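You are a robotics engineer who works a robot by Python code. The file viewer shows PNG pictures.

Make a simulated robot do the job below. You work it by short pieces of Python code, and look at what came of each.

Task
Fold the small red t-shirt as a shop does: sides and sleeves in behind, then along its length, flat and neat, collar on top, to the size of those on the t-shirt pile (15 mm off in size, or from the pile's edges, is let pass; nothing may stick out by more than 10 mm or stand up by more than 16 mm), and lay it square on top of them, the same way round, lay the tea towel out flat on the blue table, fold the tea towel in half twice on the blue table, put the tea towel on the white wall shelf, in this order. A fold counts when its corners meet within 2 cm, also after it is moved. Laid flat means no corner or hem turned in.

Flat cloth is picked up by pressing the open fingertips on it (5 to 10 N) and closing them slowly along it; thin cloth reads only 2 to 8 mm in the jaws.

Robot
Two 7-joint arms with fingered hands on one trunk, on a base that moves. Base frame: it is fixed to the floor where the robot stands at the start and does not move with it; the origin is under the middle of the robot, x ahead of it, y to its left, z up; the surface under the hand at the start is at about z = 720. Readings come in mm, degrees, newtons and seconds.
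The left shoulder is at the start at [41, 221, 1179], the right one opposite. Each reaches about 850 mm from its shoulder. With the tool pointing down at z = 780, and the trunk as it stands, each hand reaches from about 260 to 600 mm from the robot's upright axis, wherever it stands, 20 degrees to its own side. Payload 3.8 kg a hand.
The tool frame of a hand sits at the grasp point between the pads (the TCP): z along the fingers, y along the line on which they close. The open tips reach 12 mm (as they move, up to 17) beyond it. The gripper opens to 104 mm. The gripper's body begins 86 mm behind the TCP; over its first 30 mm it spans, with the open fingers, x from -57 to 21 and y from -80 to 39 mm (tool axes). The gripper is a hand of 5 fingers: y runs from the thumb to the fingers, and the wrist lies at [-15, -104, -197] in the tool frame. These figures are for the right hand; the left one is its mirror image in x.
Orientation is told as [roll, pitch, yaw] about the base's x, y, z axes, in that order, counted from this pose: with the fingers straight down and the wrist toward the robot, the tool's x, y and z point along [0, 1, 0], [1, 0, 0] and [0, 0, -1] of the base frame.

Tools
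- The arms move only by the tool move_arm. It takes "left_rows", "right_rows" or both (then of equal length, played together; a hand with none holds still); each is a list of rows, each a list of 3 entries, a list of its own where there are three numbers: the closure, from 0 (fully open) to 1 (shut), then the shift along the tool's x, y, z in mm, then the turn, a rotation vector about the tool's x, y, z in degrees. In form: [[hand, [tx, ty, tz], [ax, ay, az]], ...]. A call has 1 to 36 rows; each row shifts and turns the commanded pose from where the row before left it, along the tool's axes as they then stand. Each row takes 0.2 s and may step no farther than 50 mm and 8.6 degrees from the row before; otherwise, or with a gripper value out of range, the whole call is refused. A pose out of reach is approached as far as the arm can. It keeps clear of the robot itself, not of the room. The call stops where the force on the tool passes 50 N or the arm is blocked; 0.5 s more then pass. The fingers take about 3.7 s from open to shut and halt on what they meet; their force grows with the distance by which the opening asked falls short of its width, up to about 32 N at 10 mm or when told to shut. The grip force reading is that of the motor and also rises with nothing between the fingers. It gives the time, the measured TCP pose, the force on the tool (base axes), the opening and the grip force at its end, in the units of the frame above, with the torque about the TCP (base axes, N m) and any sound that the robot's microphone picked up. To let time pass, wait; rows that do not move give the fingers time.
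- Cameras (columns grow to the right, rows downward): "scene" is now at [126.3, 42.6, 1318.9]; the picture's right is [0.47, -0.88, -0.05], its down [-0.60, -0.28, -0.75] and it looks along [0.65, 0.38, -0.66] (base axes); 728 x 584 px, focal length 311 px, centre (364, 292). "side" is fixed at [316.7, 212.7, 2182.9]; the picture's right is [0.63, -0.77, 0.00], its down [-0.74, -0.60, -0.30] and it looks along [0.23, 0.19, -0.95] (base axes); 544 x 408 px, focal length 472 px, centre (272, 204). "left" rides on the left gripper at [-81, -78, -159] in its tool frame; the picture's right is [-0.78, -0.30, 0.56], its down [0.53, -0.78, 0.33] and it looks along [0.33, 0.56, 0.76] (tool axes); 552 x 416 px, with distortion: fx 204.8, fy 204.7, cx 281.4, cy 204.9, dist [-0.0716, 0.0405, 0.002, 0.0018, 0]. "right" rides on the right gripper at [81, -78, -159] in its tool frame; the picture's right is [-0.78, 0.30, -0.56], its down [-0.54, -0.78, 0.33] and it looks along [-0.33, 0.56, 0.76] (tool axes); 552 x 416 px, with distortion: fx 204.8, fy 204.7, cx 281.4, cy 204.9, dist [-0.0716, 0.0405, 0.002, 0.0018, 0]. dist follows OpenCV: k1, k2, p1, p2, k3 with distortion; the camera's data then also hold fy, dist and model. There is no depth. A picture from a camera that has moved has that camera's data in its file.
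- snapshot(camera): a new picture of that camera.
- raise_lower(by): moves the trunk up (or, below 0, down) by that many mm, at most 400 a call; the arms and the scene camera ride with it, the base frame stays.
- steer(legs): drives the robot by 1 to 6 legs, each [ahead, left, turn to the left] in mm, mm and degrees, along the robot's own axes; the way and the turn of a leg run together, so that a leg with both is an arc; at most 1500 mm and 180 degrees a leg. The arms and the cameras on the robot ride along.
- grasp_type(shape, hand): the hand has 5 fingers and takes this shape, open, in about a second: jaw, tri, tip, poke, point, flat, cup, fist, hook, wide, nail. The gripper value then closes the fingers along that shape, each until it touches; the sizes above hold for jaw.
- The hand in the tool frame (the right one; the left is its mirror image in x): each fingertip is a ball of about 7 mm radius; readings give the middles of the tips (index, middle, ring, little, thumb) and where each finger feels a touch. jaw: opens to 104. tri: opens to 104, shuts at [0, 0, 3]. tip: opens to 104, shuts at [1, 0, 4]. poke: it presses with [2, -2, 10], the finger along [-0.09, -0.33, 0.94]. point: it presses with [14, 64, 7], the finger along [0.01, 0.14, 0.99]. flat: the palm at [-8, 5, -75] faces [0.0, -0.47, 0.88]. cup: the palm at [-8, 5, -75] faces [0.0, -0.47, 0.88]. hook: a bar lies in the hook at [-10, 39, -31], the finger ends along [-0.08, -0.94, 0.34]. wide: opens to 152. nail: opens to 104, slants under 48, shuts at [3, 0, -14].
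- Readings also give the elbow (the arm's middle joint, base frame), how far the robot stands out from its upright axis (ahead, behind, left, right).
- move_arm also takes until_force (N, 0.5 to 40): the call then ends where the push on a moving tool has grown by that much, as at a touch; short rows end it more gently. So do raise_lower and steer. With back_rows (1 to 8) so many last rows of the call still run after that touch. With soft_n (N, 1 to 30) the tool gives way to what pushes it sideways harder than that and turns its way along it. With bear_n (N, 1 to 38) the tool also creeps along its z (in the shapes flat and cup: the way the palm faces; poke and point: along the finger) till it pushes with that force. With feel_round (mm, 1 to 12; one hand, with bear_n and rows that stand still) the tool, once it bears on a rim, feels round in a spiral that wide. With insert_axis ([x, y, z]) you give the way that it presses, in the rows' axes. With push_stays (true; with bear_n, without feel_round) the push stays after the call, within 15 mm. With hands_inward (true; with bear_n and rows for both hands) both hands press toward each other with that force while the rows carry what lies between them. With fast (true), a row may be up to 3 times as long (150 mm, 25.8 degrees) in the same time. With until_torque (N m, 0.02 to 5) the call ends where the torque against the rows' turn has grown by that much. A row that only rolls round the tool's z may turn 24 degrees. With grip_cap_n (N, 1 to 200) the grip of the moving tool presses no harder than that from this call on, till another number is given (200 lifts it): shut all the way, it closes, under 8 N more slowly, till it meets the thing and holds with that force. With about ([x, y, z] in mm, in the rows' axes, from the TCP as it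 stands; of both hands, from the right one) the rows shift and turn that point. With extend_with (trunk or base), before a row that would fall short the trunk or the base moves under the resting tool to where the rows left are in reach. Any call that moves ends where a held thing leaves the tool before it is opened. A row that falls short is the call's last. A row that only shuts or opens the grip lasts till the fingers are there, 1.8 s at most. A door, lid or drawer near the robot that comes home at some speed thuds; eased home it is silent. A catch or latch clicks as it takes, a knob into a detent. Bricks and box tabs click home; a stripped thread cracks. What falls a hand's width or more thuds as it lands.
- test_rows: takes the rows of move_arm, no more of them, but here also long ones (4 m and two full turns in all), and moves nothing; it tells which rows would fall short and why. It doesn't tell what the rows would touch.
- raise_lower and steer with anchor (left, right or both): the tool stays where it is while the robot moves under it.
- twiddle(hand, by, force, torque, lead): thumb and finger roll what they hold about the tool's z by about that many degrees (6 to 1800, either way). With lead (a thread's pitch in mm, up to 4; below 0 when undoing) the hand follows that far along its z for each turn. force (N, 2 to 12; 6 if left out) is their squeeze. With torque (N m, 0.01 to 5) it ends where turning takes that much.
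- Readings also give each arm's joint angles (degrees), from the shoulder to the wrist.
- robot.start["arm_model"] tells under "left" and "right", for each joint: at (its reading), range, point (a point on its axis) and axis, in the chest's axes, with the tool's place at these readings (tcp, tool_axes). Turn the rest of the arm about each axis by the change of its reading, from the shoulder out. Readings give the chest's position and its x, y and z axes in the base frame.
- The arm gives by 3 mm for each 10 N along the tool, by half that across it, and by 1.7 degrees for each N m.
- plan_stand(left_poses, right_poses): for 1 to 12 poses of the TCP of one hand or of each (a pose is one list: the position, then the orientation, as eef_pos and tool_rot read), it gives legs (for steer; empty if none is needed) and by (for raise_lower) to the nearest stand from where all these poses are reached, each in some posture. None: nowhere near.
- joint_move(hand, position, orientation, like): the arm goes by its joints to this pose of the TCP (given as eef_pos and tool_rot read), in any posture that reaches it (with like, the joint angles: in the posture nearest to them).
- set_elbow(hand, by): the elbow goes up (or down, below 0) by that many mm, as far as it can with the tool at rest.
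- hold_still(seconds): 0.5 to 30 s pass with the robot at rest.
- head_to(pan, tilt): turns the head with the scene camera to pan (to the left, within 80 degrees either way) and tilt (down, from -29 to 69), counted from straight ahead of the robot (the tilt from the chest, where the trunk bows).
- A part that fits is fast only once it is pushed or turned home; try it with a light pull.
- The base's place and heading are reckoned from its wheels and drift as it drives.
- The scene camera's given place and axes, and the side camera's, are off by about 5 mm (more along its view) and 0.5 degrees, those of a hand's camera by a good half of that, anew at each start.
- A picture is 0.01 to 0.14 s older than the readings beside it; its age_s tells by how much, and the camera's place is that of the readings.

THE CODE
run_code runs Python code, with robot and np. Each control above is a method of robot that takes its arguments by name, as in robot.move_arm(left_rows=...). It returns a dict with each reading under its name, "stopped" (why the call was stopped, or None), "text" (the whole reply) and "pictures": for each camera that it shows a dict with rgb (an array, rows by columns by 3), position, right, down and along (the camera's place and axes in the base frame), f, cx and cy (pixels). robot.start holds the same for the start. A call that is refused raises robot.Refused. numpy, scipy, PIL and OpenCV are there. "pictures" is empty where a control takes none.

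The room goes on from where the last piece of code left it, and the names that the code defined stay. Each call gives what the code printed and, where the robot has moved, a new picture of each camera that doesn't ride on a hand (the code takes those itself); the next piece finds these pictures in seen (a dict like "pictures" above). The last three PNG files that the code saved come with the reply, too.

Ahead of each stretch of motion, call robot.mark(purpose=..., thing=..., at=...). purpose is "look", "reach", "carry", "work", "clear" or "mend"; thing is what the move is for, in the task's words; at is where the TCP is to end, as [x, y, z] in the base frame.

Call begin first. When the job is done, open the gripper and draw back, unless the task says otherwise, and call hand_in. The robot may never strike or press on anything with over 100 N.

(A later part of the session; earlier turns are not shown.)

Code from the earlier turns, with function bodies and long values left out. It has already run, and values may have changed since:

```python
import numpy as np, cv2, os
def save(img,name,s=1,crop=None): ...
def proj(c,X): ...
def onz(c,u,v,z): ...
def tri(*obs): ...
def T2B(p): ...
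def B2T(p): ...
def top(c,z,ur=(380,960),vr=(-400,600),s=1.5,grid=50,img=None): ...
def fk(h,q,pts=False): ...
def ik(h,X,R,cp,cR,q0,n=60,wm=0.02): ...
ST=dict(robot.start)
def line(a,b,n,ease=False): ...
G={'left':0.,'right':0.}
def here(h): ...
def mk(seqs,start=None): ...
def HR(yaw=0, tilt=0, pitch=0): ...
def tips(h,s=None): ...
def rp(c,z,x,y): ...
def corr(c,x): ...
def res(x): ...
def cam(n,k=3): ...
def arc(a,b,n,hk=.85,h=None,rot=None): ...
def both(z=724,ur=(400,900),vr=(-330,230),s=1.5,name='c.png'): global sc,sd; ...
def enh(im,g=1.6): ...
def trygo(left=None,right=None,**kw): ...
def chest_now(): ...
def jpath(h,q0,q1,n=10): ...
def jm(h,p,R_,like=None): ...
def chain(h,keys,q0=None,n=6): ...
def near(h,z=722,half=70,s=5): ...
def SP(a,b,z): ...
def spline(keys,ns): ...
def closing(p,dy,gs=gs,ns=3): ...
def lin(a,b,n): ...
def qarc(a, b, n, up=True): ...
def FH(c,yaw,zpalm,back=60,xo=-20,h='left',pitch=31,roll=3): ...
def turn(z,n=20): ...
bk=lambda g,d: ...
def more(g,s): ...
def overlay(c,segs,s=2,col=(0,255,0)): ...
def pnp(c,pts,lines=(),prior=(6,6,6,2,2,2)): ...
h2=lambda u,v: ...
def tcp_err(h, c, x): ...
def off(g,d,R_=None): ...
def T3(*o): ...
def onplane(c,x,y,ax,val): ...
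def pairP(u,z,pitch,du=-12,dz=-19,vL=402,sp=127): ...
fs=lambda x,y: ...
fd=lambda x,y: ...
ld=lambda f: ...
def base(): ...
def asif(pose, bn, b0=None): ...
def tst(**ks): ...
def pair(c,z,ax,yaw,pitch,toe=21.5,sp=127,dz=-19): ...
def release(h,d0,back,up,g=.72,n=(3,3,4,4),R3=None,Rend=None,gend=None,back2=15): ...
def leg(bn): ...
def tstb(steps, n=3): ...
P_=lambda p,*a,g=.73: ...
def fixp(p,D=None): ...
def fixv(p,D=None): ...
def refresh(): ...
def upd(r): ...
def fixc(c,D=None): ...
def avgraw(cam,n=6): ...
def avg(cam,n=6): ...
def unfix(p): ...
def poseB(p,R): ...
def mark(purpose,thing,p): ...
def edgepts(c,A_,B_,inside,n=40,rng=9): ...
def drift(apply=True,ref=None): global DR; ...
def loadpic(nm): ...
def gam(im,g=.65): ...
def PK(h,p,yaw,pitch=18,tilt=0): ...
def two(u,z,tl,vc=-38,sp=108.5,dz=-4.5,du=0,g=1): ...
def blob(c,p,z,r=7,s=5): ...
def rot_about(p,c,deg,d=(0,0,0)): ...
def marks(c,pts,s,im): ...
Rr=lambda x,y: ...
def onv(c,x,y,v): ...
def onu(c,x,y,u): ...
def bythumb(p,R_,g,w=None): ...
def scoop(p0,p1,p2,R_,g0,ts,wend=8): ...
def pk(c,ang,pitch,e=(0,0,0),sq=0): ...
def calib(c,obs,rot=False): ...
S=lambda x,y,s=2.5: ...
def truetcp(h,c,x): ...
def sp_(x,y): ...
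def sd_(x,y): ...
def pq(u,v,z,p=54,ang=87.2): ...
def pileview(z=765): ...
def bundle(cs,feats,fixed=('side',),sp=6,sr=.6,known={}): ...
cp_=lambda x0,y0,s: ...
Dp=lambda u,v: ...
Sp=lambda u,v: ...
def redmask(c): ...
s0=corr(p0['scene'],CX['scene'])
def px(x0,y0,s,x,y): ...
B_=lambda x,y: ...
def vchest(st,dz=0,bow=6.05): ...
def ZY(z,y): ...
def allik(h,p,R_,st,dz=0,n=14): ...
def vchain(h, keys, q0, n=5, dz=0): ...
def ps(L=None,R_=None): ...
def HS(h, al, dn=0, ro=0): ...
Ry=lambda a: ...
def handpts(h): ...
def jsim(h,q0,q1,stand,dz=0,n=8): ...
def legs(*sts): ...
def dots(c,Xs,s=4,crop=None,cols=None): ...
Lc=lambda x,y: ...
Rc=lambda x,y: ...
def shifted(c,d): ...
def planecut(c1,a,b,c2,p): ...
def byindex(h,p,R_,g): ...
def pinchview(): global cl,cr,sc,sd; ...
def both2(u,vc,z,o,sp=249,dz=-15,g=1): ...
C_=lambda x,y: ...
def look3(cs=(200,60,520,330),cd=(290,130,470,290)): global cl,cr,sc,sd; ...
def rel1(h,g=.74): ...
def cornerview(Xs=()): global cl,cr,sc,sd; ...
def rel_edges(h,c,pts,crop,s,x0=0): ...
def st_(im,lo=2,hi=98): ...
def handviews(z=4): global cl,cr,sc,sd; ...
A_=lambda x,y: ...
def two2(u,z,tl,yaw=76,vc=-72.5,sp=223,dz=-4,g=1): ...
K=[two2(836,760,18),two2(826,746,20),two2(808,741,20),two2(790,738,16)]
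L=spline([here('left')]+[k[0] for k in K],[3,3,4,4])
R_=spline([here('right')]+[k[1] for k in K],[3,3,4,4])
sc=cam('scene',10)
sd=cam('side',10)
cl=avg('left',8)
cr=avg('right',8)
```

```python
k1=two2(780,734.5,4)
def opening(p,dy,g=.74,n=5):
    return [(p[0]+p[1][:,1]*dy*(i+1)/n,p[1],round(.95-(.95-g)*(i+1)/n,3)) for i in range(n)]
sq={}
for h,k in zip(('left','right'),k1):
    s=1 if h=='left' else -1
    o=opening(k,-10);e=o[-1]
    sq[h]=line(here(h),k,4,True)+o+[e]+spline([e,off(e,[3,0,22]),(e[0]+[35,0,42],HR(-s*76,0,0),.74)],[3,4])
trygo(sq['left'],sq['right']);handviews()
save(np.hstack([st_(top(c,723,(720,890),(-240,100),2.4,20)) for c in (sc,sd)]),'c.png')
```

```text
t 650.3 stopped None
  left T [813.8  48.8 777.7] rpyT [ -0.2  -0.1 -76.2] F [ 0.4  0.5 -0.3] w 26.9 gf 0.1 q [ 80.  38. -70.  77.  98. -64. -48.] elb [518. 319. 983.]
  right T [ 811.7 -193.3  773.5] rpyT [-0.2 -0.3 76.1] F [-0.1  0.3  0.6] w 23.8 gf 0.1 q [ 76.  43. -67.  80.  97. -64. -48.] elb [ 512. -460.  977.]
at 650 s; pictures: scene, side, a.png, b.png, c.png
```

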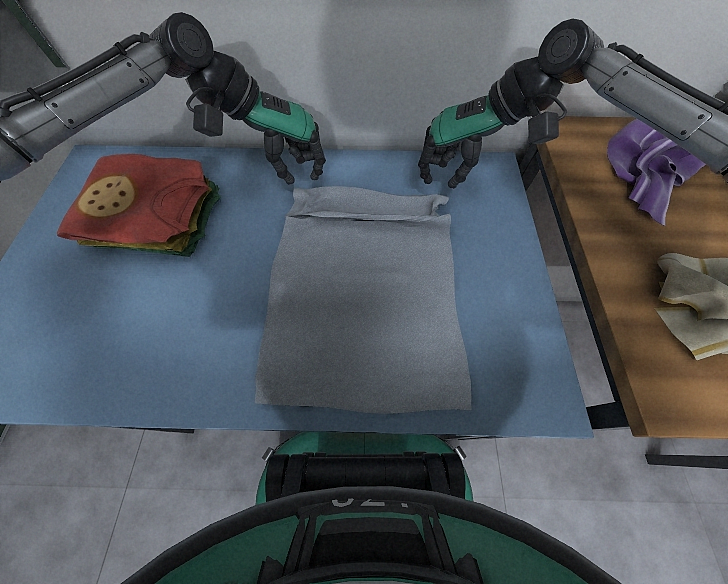

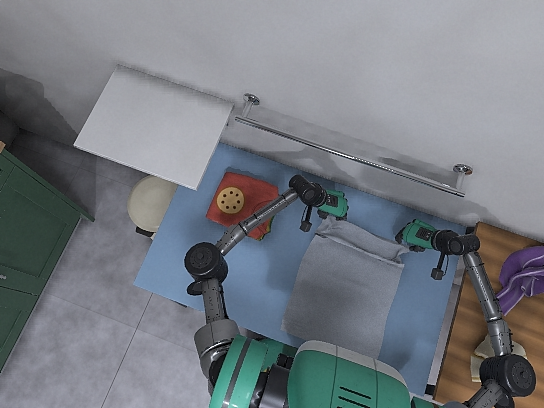

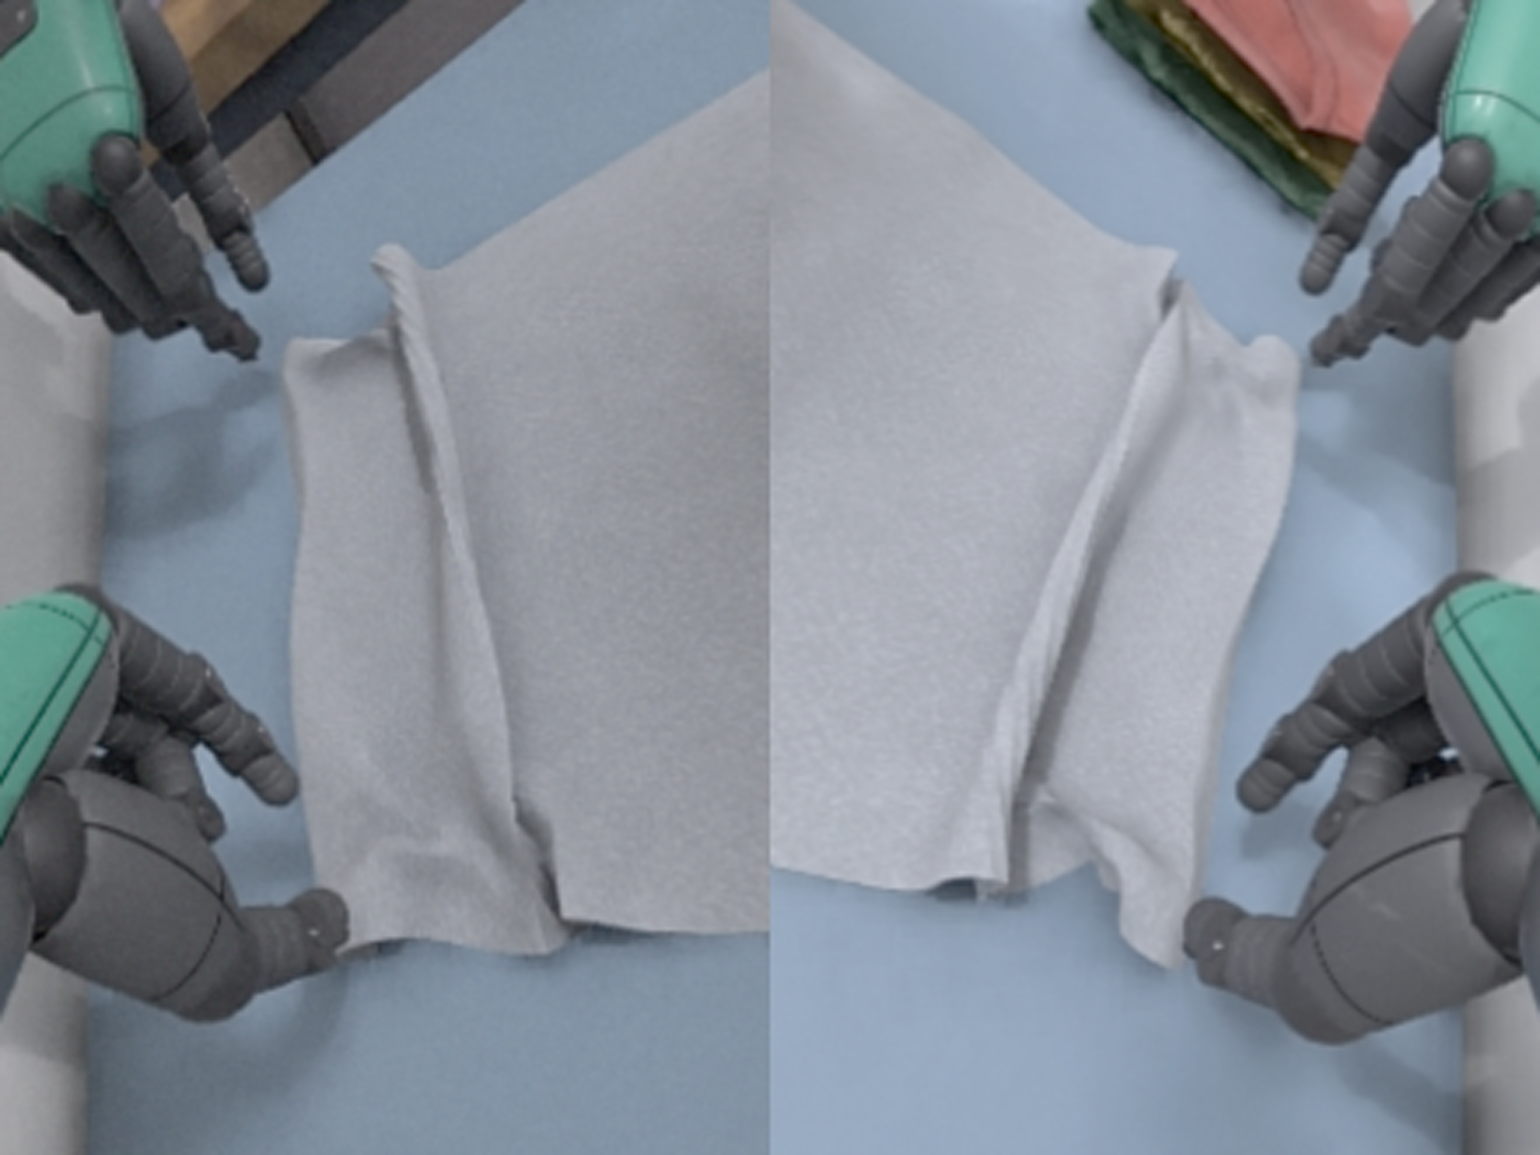

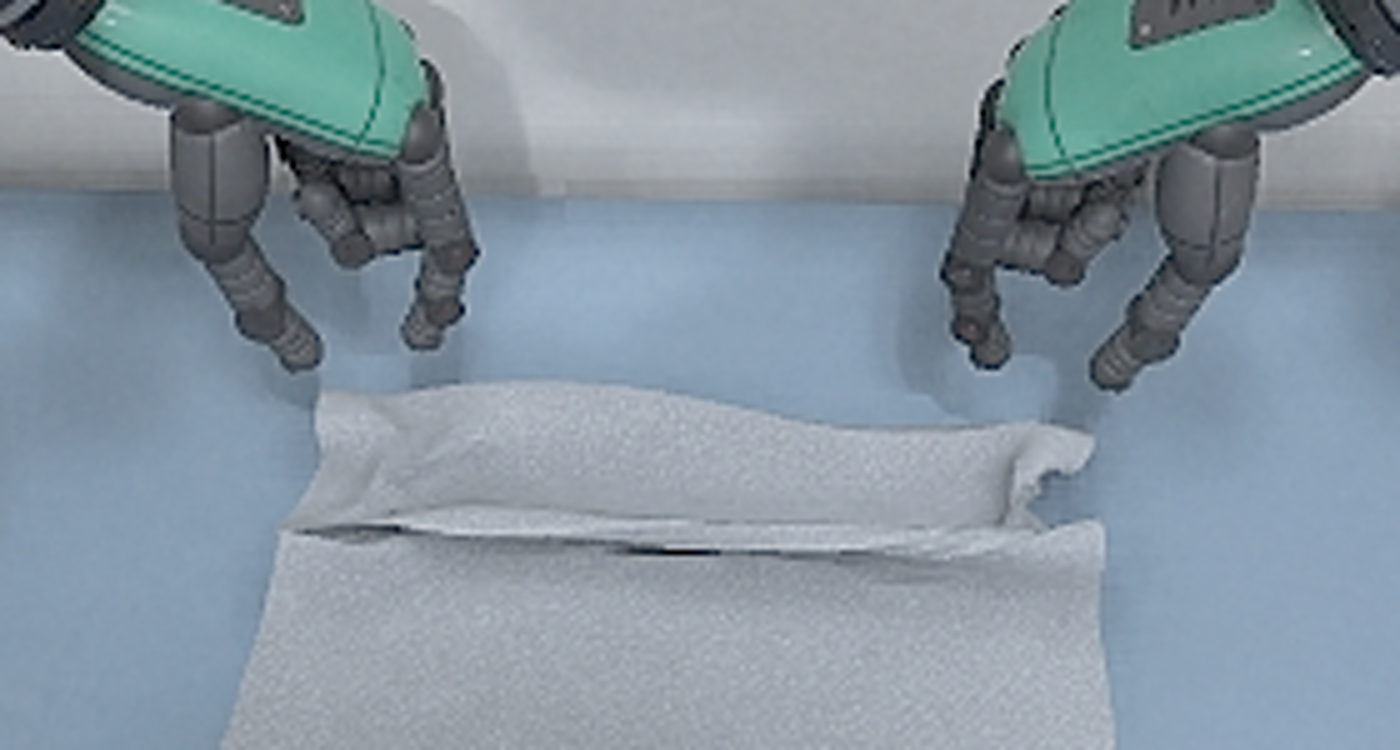

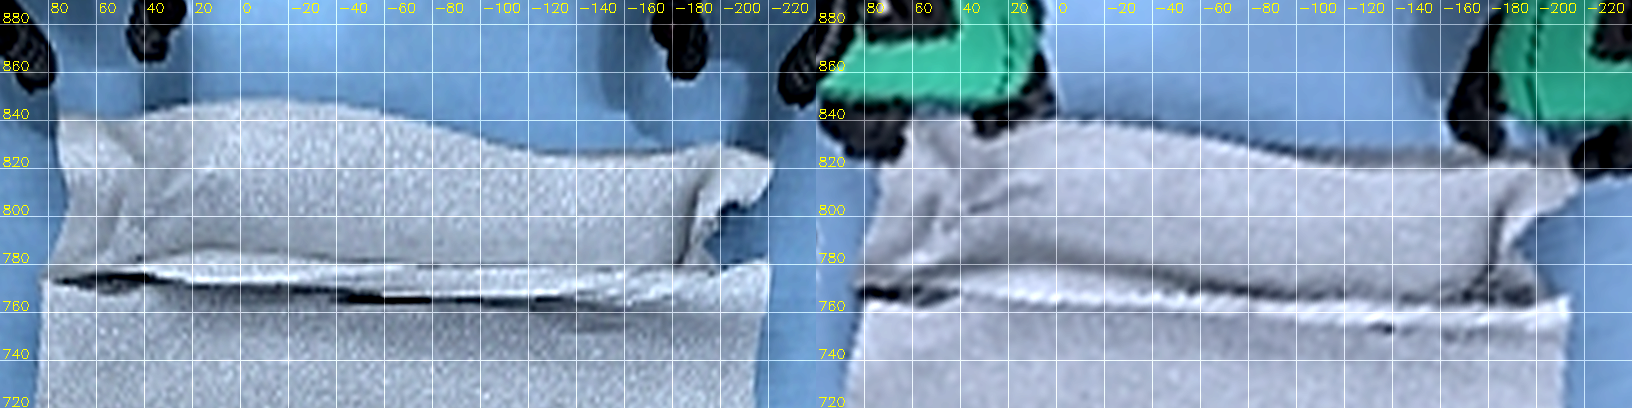

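```python
sc=cam('scene',14);sd=cam('side',14);cl=avg('left',12);cr=avg('right',12)
save(np.hstack([st_(cl['rgb'][215:295,275:375]),st_(cr['rgb'][210:290,190:290])]),'a.png',8)
save(np.hstack([st_(cl['rgb'][60:150,265:345]),st_(cr['rgb'][60:150,225:305])]),'b.png',10)
save(np.vstack([st_(sc['rgb'][178:228,278:458]),st_(sd['rgb'][212:272,305:425]).repeat(3,0).repeat(3,1)[::2,::2][:90,:180]]),'c.png',8)
```

```text
at 650 s; pictures: a.png, b.png, c.png
```

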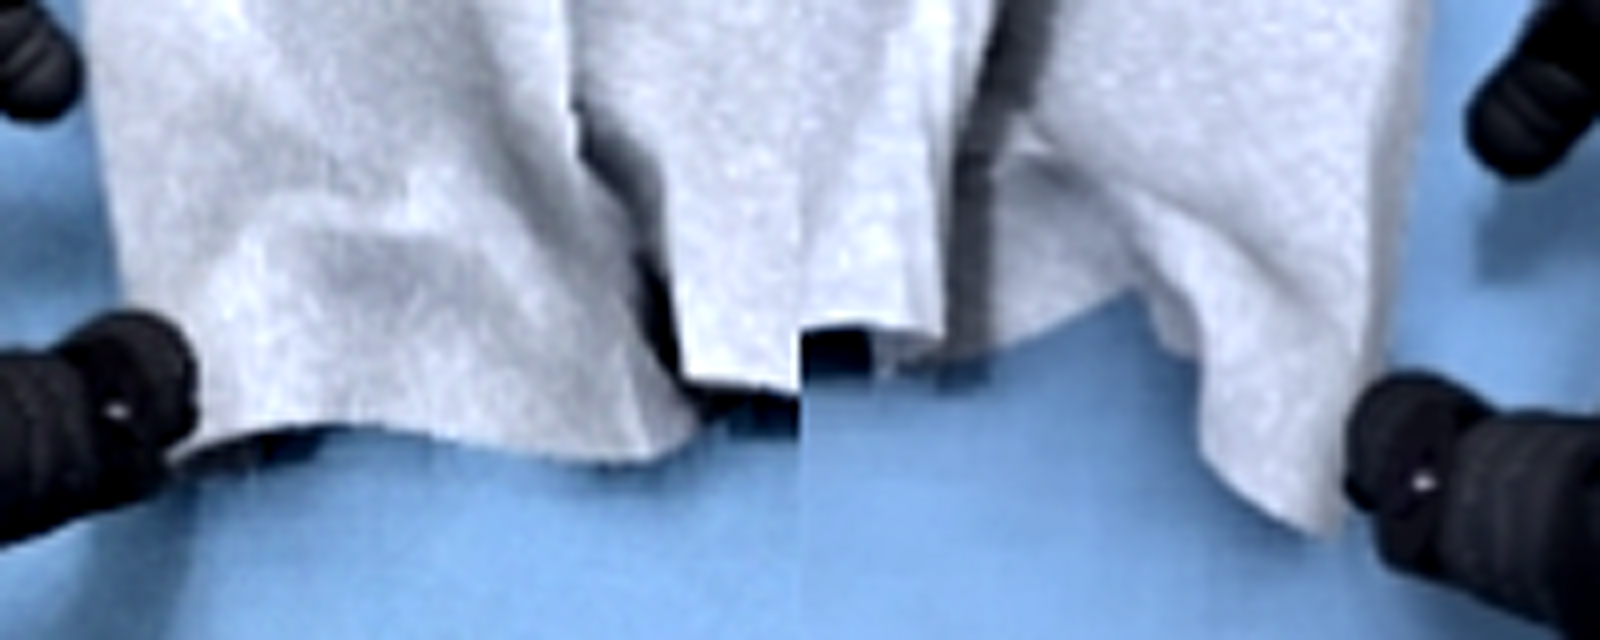

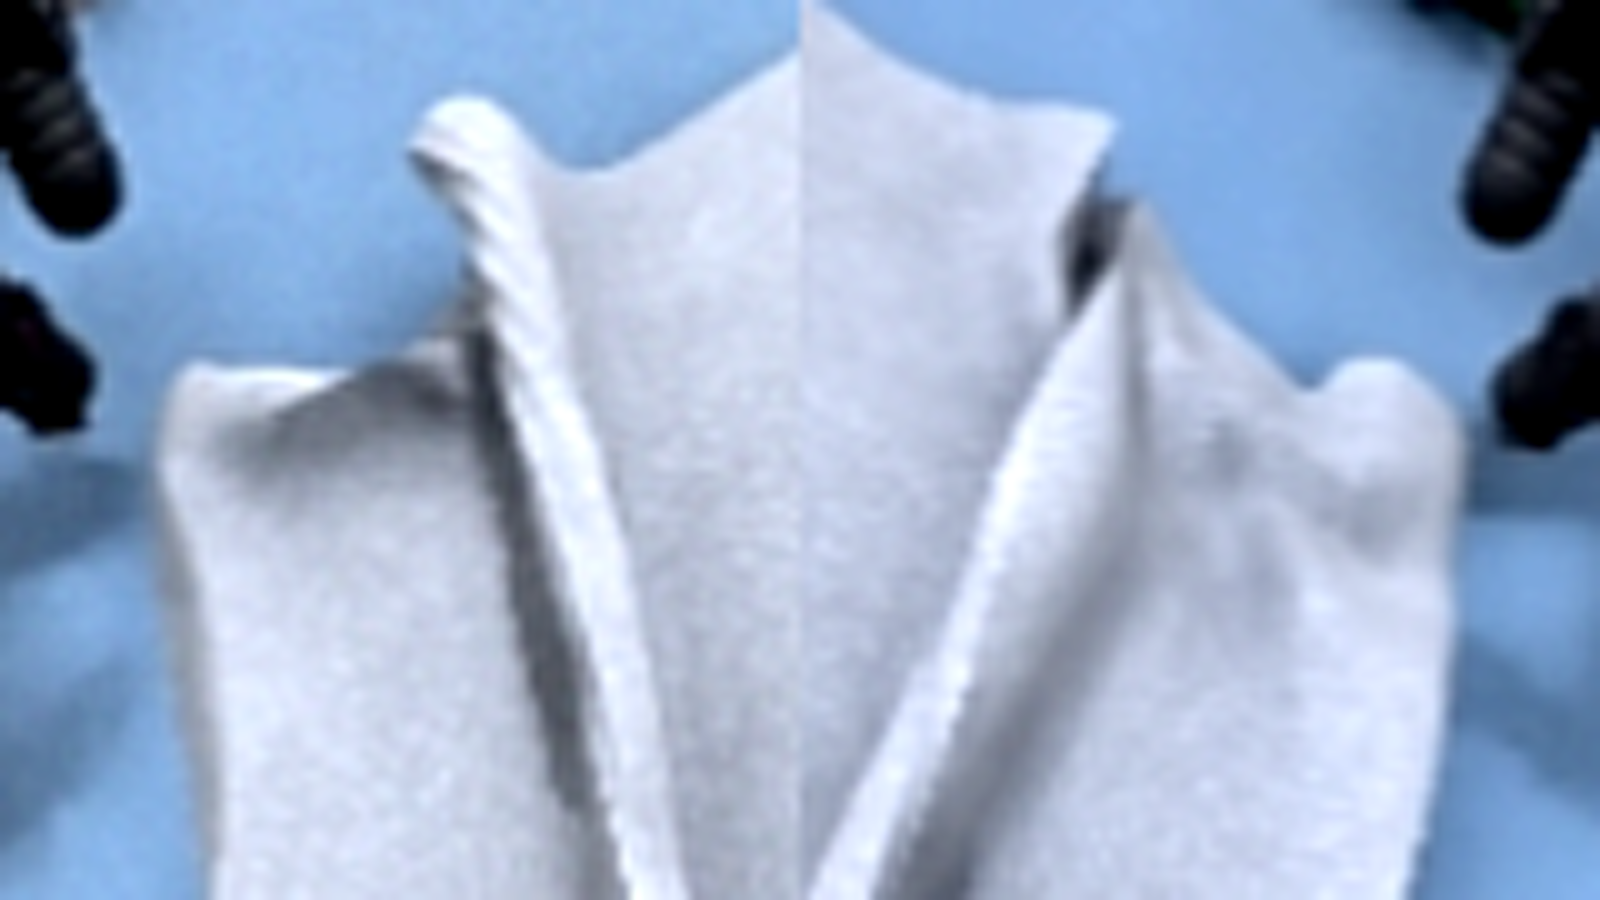

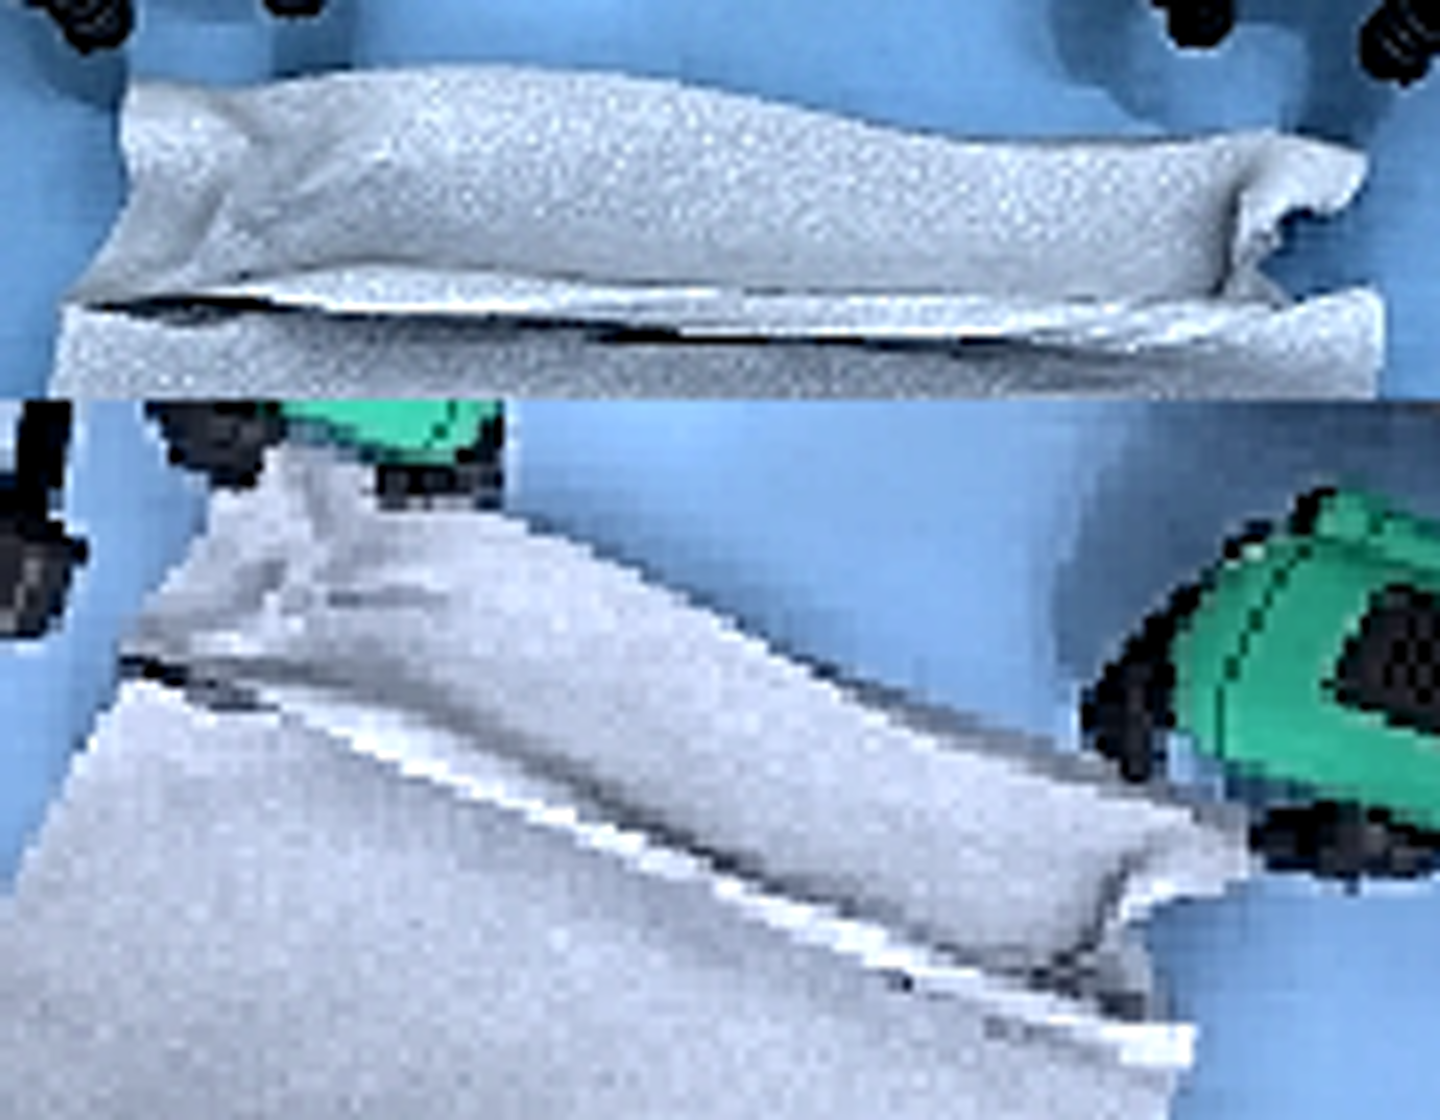

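```python
def edge_u(c,v,z,ur=(790,880)):
    us=np.arange(ur[0],ur[1],.5);X=T2B(np.stack([us,np.full_like(us,v),np.full_like(us,z)],-1));m=proj(c,X).astype(np.float32)
    col=cv2.remap(c['rgb'].astype(np.float32),m[None,:,0],m[None,:,1],cv2.INTER_LINEAR)[0]
    br=(col[:,2]-col[:,0])/(col.sum(1)+1);lum=col.mean(1)
    if lum.min()<25: return np.nan
    lo,hi=np.median(br[:12]),np.median(br[-12:]);i=np.argmax(br>(lo+hi)/2) if hi>lo else np.argmax(br<(lo+hi)/2);return us[i]
print('near hem',[(edge_u(sc,v,723,(418,480)),edge_u(sd,v,723,(418,480))) for v in (50,0,-60,-120,-180)])
print('table far edge',[[edge_u(c,v,720,(920,985)) for c in (sc,sd,cl,cr)] for v in (-20,-60,-100)])
for v in (60,40,20,0,-20,-50,-80,-110,-140,-170,-195):
    print(v,[edge_u(c,v,723,(800,868)) for c in (sc,sd,cl,cr)])
for c in (sc,sd,cl,cr): print(B2T(np.array(c['position'])).round())
```

```text
near hem [(np.float64(444.5), np.float64(446.5)), (np.float64(442.5), np.float64(418.0)), (np.float64(436.5), np.float64(429.0)), (np.float64(436.0), np.float64(430.5)), (np.float64(441.0), np.float64(431.5))]
table far edge [[np.float64(956.5), np.float64(958.0), nan, np.float64(947.5)], [np.float64(955.5), np.float64(958.0), nan, nan], [np.float64(956.0), np.float64(957.0), nan, nan]]
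60 [np.float64(842.5), np.float64(843.0), np.float64(800.0), np.float64(839.0)]
40 [np.float64(842.0), np.float64(843.5), np.float64(841.0), np.float64(841.0)]
20 [np.float64(847.0), np.float64(846.0), np.float64(842.0), np.float64(842.0)]
0 [np.float64(849.0), np.float64(841.0), np.float64(861.5), np.float64(841.0)]
-20 [np.float64(849.0), np.float64(840.0), nan, np.float64(839.0)]
-50 [np.float64(845.5), np.float64(835.0), np.float64(840.5), np.float64(833.5)]
-80 [np.float64(838.0), np.float64(829.5), np.float64(835.5), np.float64(828.0)]
-110 [np.float64(830.0), np.float64(826.5), np.float64(828.5), np.float64(803.5)]
-140 [np.float64(826.0), np.float64(827.5), np.float64(827.0), nan]
-170 [np.float64(827.0), nan, np.float64(828.0), np.float64(824.5)]
-195 [np.float64(829.5), np.float64(831.0), np.float64(827.5), np.float64(823.0)]
[ 393.  -64. 1173.]
[ 368.   96. 2193.]
[717. 105. 937.]
[ 714. -252.  932.]
at 650 s; pictures: none, as the robot has not moved
```

```python
for h in ('left','right'):
    upd(robot.grasp_type(shape='poke',hand=h));G[h]=0
a=PK('left',[838,30,752],-72,30);b=PK('right',[822,-190,748],72,30)
print((a[0]+handpts('left')@a[1].T).round()[8:12])
mark('mend','tea towel',b[0])
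if trygo(line(here('left'),a,6,True),line(here('right'),b,6,True)):
    handviews();save(np.hstack([st_(cl['rgb'][150:330,220:400]),st_(cr['rgb'][150:330,160:340])]),'c.png',4.4)
```

```text
[[796. 215. 880.]
 [699. 140. 860.]
 [711. 164. 849.]
 [724. 127. 871.]]
t 655.2 stopped None
  left T [840.4  31.6 760.5] rpyT [  0.  -29.5 -71.9] F [ 0.5 -1.   0.1] w 0.0 gf 0.1 q [ 61.  36. -52.  69. 119. -52. -76.] elb [485. 315. 918.]
  right T [ 823.1 -195.8  757.2] rpyT [  0.2 -30.1  72. ] F [-0.4  1.   0.4] w 0.0 gf 0.0 q [ 56.  45. -50.  75. 124. -53. -78.] elb [ 465. -471.  921.]
at 655 s; pictures: scene, side, a.png, b.png, c.png
```

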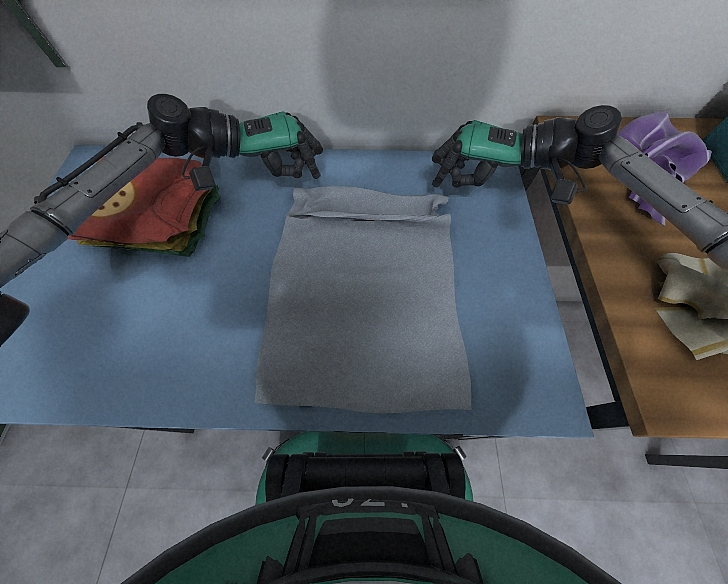

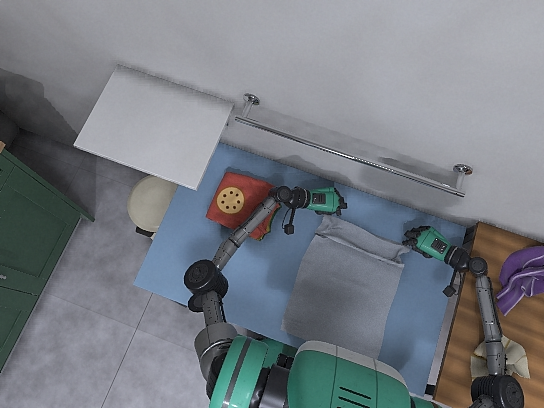

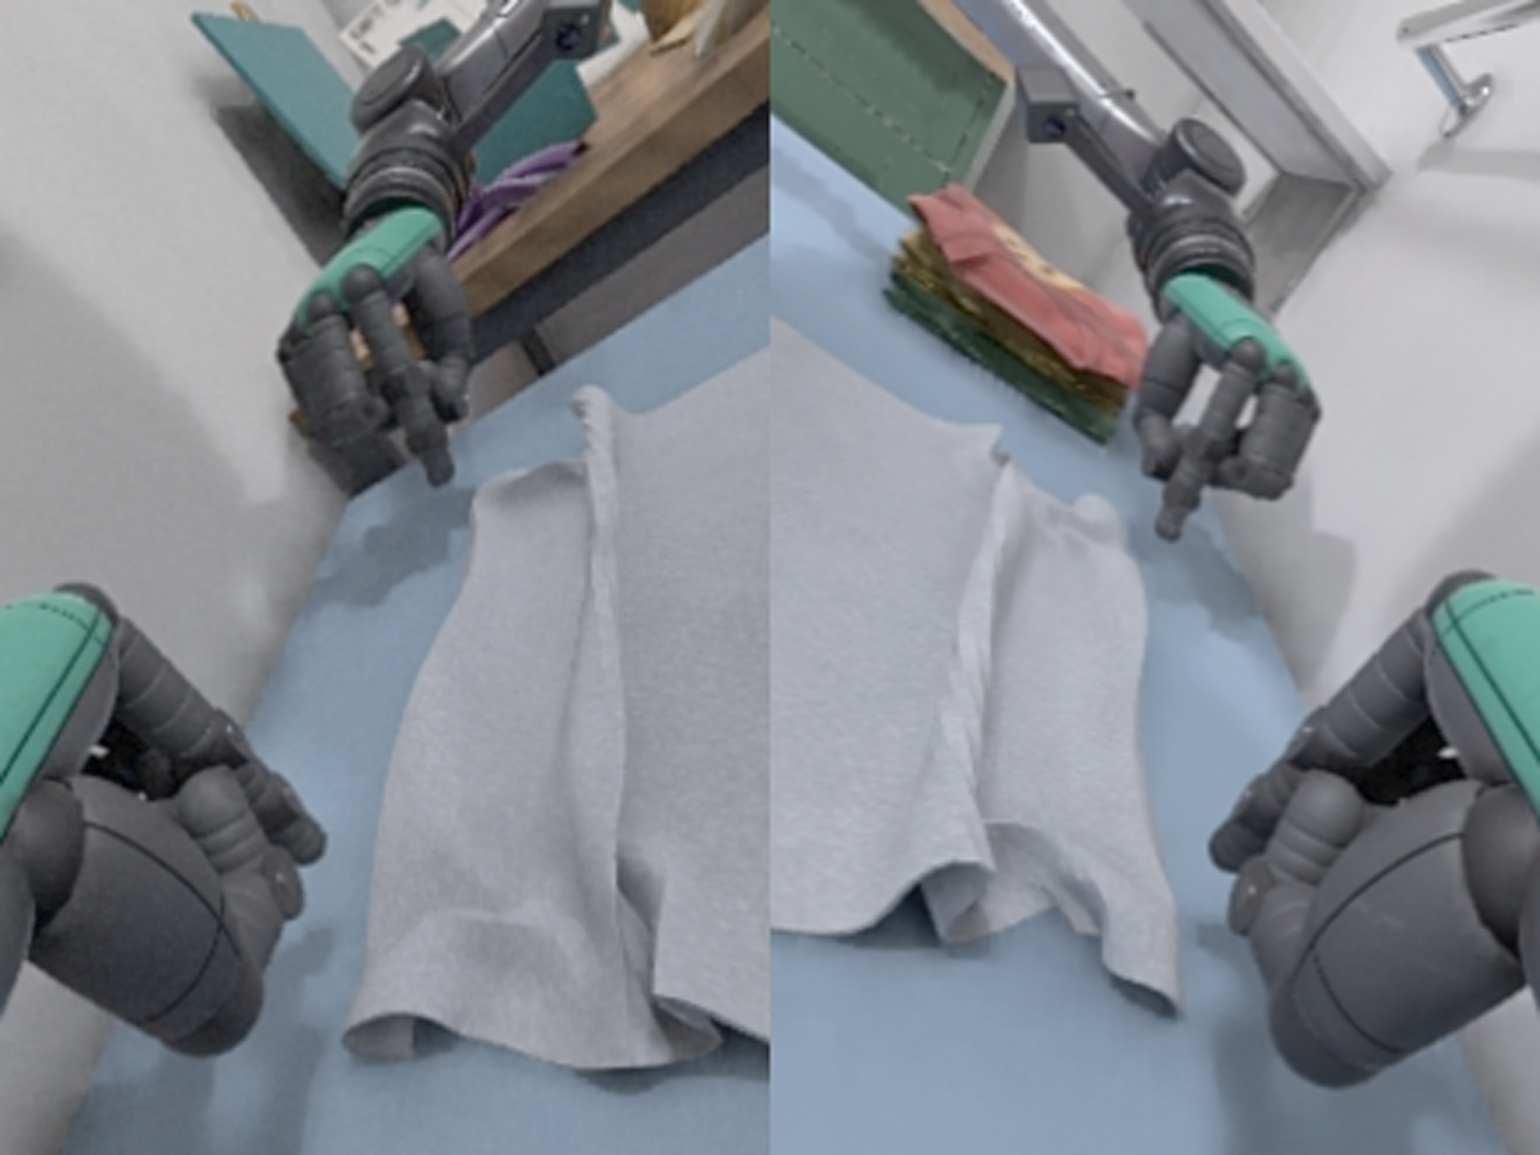

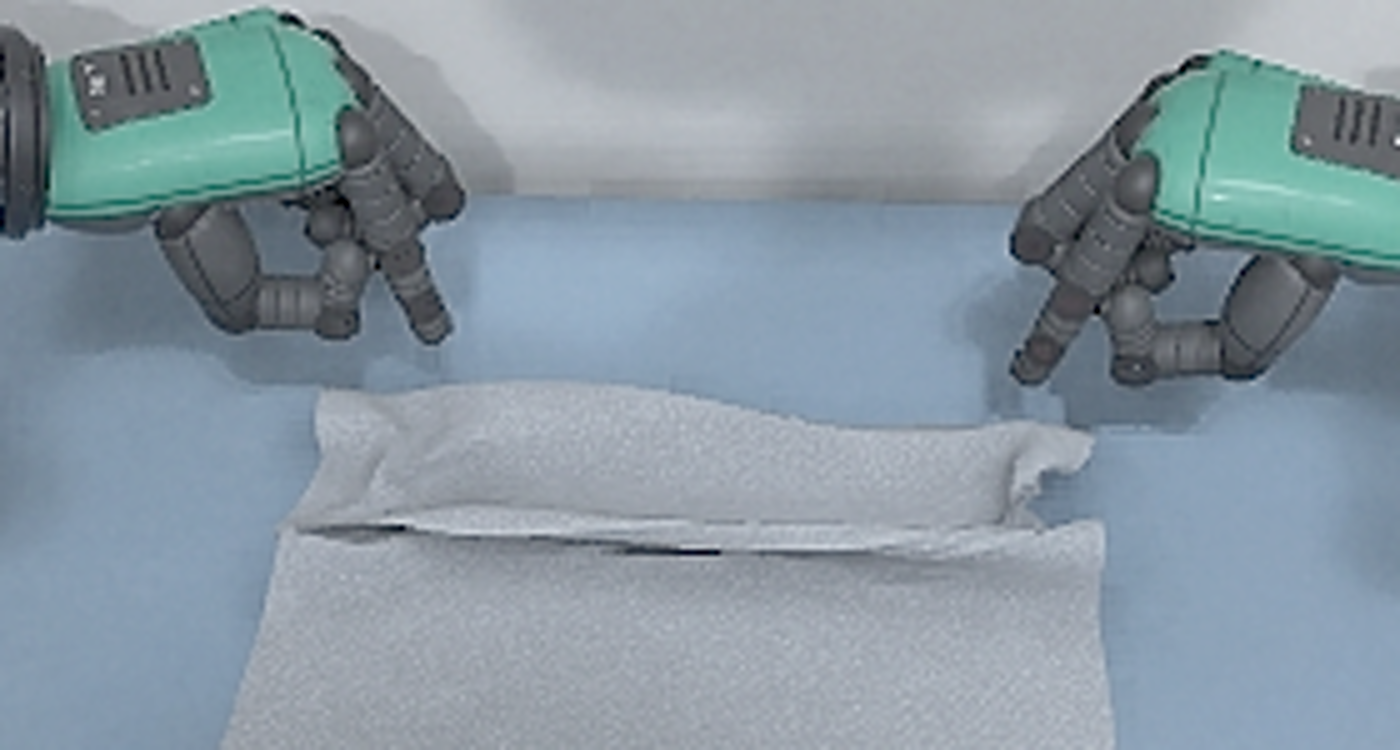

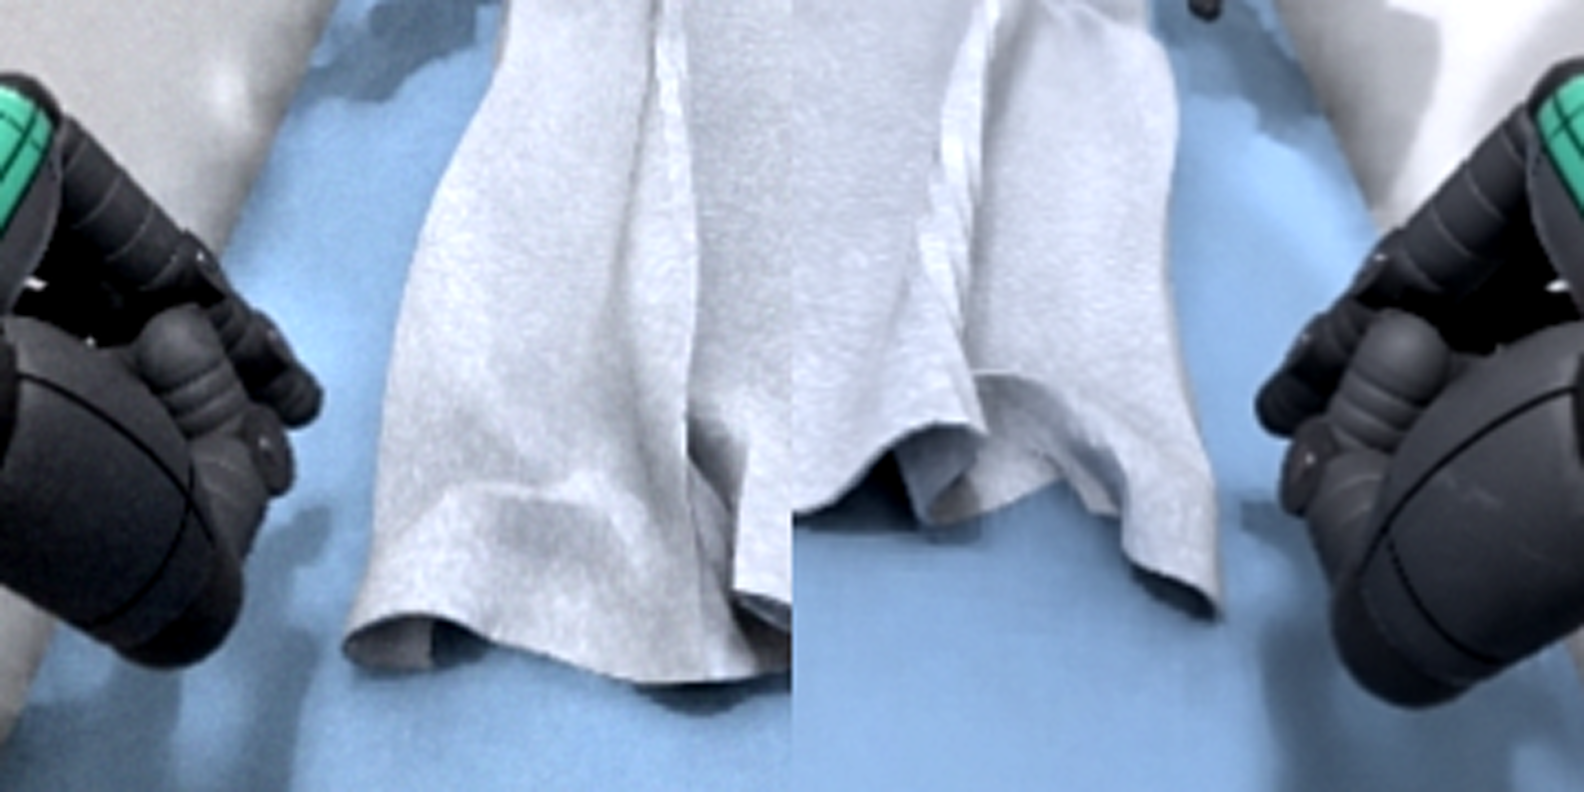

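```python
for yaw,pt in ((72,30),(85,30),(95,30)):
    a=PK('left',[550,55,733],-yaw,pt);b=PK('right',[550,-178,728],yaw,pt)
    print(yaw,tst(left=[off(a,[60,0,25]),a,off(a,[-95,0,0])],right=[off(b,[60,0,25]),b,off(b,[-95,0,0])])[:300])
    print((b[0]+handpts('right')@b[1].T).round()[8:12])
```

```text
72 every row is in reach
[[ 507. -365.  855.]
 [ 410. -290.  835.]
 [ 423. -314.  824.]
 [ 435. -277.  847.]]
85 every row is in reach
[[ 550. -370.  855.]
 [ 439. -318.  835.]
 [ 456. -339.  824.]
 [ 460. -300.  847.]]
95 every row is in reach
[[ 583. -367.  855.]
 [ 465. -335.  835.]
 [ 486. -353.  824.]
 [ 482. -314.  847.]]
at 655 s; pictures: scene, side
```

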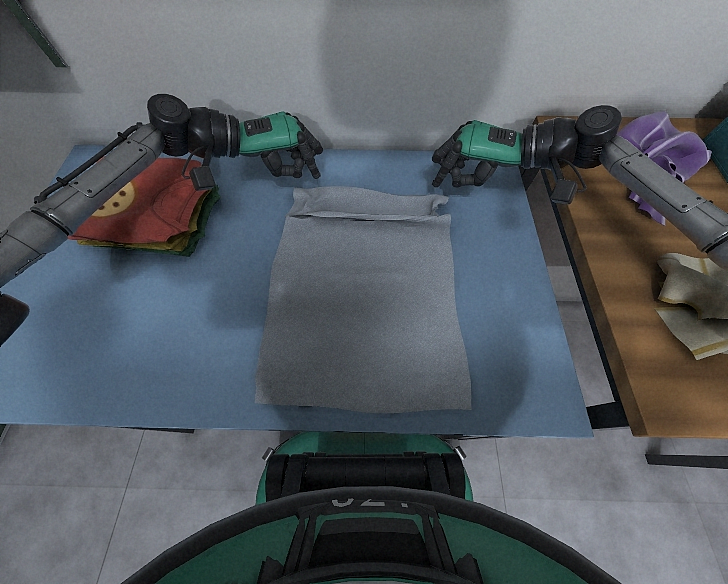

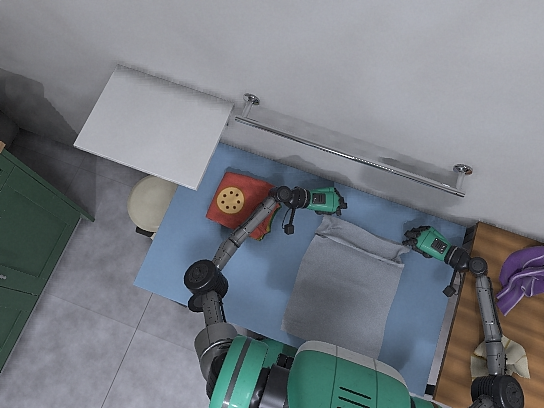

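```python
def armsim(h,seq,step=3):
    cp,cR=chest_now();q=np.array(ST[h+'_joint angles'],float)
    for i,(p,R_,g) in enumerate(seq):
        q,e,aa,m=ik(h,p,R_,cp,cR,q,7)
        if i%step==step-1 or i==len(seq)-1:
            x,r,PP,AX=fk(h,q,True);print('   ',np.round(p),q.round(),'e',round(e),'elb',(cp+cR@PP[3]).round(),'wr',(cp+cR@PP[5]).round())
s0r=[(s0,1280/2,655/2),(s0,1340/2,778/2),(s0,1400/2,682/2)]
print('rag pts',[B2T(onz(sd,*px(420,200,6,*p),845)).round() for p in ((305,935),(440,790),(315,1088),(500,1145),(660,1070))])
a=PK('left',[550,45,733],-66,16);b=PK('right',[550,-160,728],66,16)
R_=spline([here('right'),off(b,[190,-15,50]),off(b,[40,0,25]),b],[5,5,4]);armsim('right',R_+line(b,off(b,[-95,0,0]),4))
```

```text
rag pts [array([ 549., -422.,  845.]), array([ 632., -468.,  845.]), array([ 486., -440.,  845.]), array([ 490., -523.,  845.]), array([ 545., -585.,  845.])]
    [ 782. -186.  778.] [ 59.  55. -57.  94. 112. -43. -56.] e 0 elb [ 447. -507.  953.] wr [ 734. -349.  923.]
    [ 714. -174.  786.] [ 61.  65. -63. 113.  97. -37. -34.] e 0 elb [ 418. -537.  983.] wr [ 665. -321.  946.]
    [ 613. -163.  768.] [ 54.  78. -68. 133.  81. -26. -20.] e 0 elb [ 368. -563. 1011.] wr [ 563. -311.  929.]
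    [ 565. -162.  748.] [ 48.  82. -71. 139.  67. -20. -12.] e 0 elb [ 348. -570. 1022.] wr [ 516. -310.  909.]
    [ 527. -162.  737.] [ 42.  86. -73. 143.  52. -16.  -1.] e 5 elb [ 333. -573. 1032.] wr [ 480. -312.  896.]
    [ 456. -162.  737.] [ 37.  97. -81. 143.   7. -11.  34.] e 104 elb [ 304. -578. 1077.] wr [ 428. -359.  866.]
at 655 s; pictures: none, as the robot has not moved
```

```python
for yaw,pt,v_ in ((35,34,-140),(45,30,-135),(25,36,-150)):
    b=PK('right',[552,v_,728],yaw,pt);a=PK('left',[552,50,733],-60,32)
    R_=spline([here('right'),(b[0]+[190,-25,50],HR(62,0,24),0.),(b[0]+[45,0,25],HR(yaw+5,0,pt-4),0.),b],[5,6,4])+line(b,off(b,[-95,0,0]),4)
    L=spline([here('left'),off(a,[190,0,45]),off(a,[45,0,22]),a],[5,6,4])+line(a,off(a,[-95,0,0]),4)
    print(yaw,pt,robot.test_rows(**mk(dict(left=L,right=R_)))['text'].split('left fingertips')[0][:400]);armsim('right',R_,4)
```

```text
35 34 left hand would fall short: row 19 (row 19: joint 4 at its end (1 is at the shoulder); short by 12.0 mm and 0.0 degrees; the last pose is in reach with the trunk moved by 50.0 mm; with extend_with the robot looks for a place from which the rows are in reach)
right hand would fall short: row 12, 16, 17, 18, 19 (row 12: joint 4 at its end (1 is at the shoulder); short by 9.0 mm and 1.0 degrees; the 
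    [ 761. -173.  784.] [ 55.  60. -57. 103. 110. -33. -51.] e 0 elb [ 425. -523.  957.] wr [ 696. -341.  918.]
    [ 665. -152.  778.] [ 40.  73. -57. 131.  41. -16.  20.] e 0 elb [ 364. -556.  981.] wr [ 561. -303.  906.]
    [ 581. -143.  755.] [-13.  65. -26. 143. -19. -25.  57.] e 13 elb [ 264. -544.  937.] wr [ 444. -278.  864.]
    [ 527. -143.  737.] [-39.  50. -17. 143. -44. -16.  61.] e 23 elb [ 163. -505.  931.] wr [ 374. -274.  829.]
    [ 456. -143.  737.] [-65.  28.  -8. 143. -63.   5.  58.] e 49 elb [  49. -420.  990.] wr [ 289. -275.  817.]
45 30 left hand would fall short: row 19 (row 19: joint 4 at its end (1 is at the shoulder); short by 12.0 mm and 0.0 degrees; the last pose is in reach with the trunk moved by 50.0 mm; with extend_with the robot looks for a place from which the rows are in reach)
right hand would fall short: row 16, 17, 18, 19 (row 16: joint 4 at its end (1 is at the shoulder); short by 19.0 mm and 0.0 degrees; the las
    [ 761. -169.  784.] [ 56.  59. -57. 103. 109. -33. -50.] e 0 elb [ 427. -521.  957.] wr [ 697. -336.  918.]
    [ 666. -147.  778.] [ 51.  72. -65. 128.  61. -17.   1.] e 0 elb [ 380. -554.  988.] wr [ 579. -303.  913.]
    [ 582. -138.  755.] [  9.  74. -42. 142.  -0. -20.  49.] e 0 elb [ 316. -561.  973.] wr [ 473. -285.  884.]
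    [ 528. -138.  737.] [-25.  68. -23. 143. -33. -18.  64.] e 26 elb [ 247. -552.  961.] wr [ 408. -291.  842.]
    [ 457. -138.  737.] [-58.  57.  -8. 143. -57. -10.  69.] e 75 elb [ 155. -530.  992.] wr [ 324. -306.  819.]
25 36 left hand would fall short: row 19 (row 19: joint 4 at its end (1 is at the shoulder); short by 12.0 mm and 0.0 degrees; the last pose is in reach with the trunk moved by 50.0 mm; with extend_with the robot looks for a place from which the rows are in reach)
right hand would fall short: row 11, 12, 16, 17, 18, 19 (row 11: joint 4 at its end (1 is at the shoulder); short by 15.0 mm and 4.0 degrees;
    [ 761. -182.  784.] [ 54.  61. -56. 103. 111. -34. -53.] e 0 elb [ 421. -525.  958.] wr [ 696. -349.  918.]
    [ 665. -162.  778.] [ 28.  73. -47. 133.  24. -18.  34.] e 0 elb [ 347. -557.  975.] wr [ 546. -305.  903.]
    [ 581. -153.  755.] [-22.  56. -24. 143. -33. -30.  62.] e 26 elb [ 222. -521.  914.] wr [ 420. -266.  849.]
    [ 527. -153.  737.] [-45.  39. -18. 143. -65. -18.  72.] e 19 elb [ 117. -465.  925.] wr [ 349. -254.  824.]
    [ 456. -153.  737.] [ -62.   41.  -19.  143. -108.  -23.  107.] e 30 elb [  89. -474.  986.] wr [ 272. -256.  819.]
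at 655 s; pictures: scene, side
```

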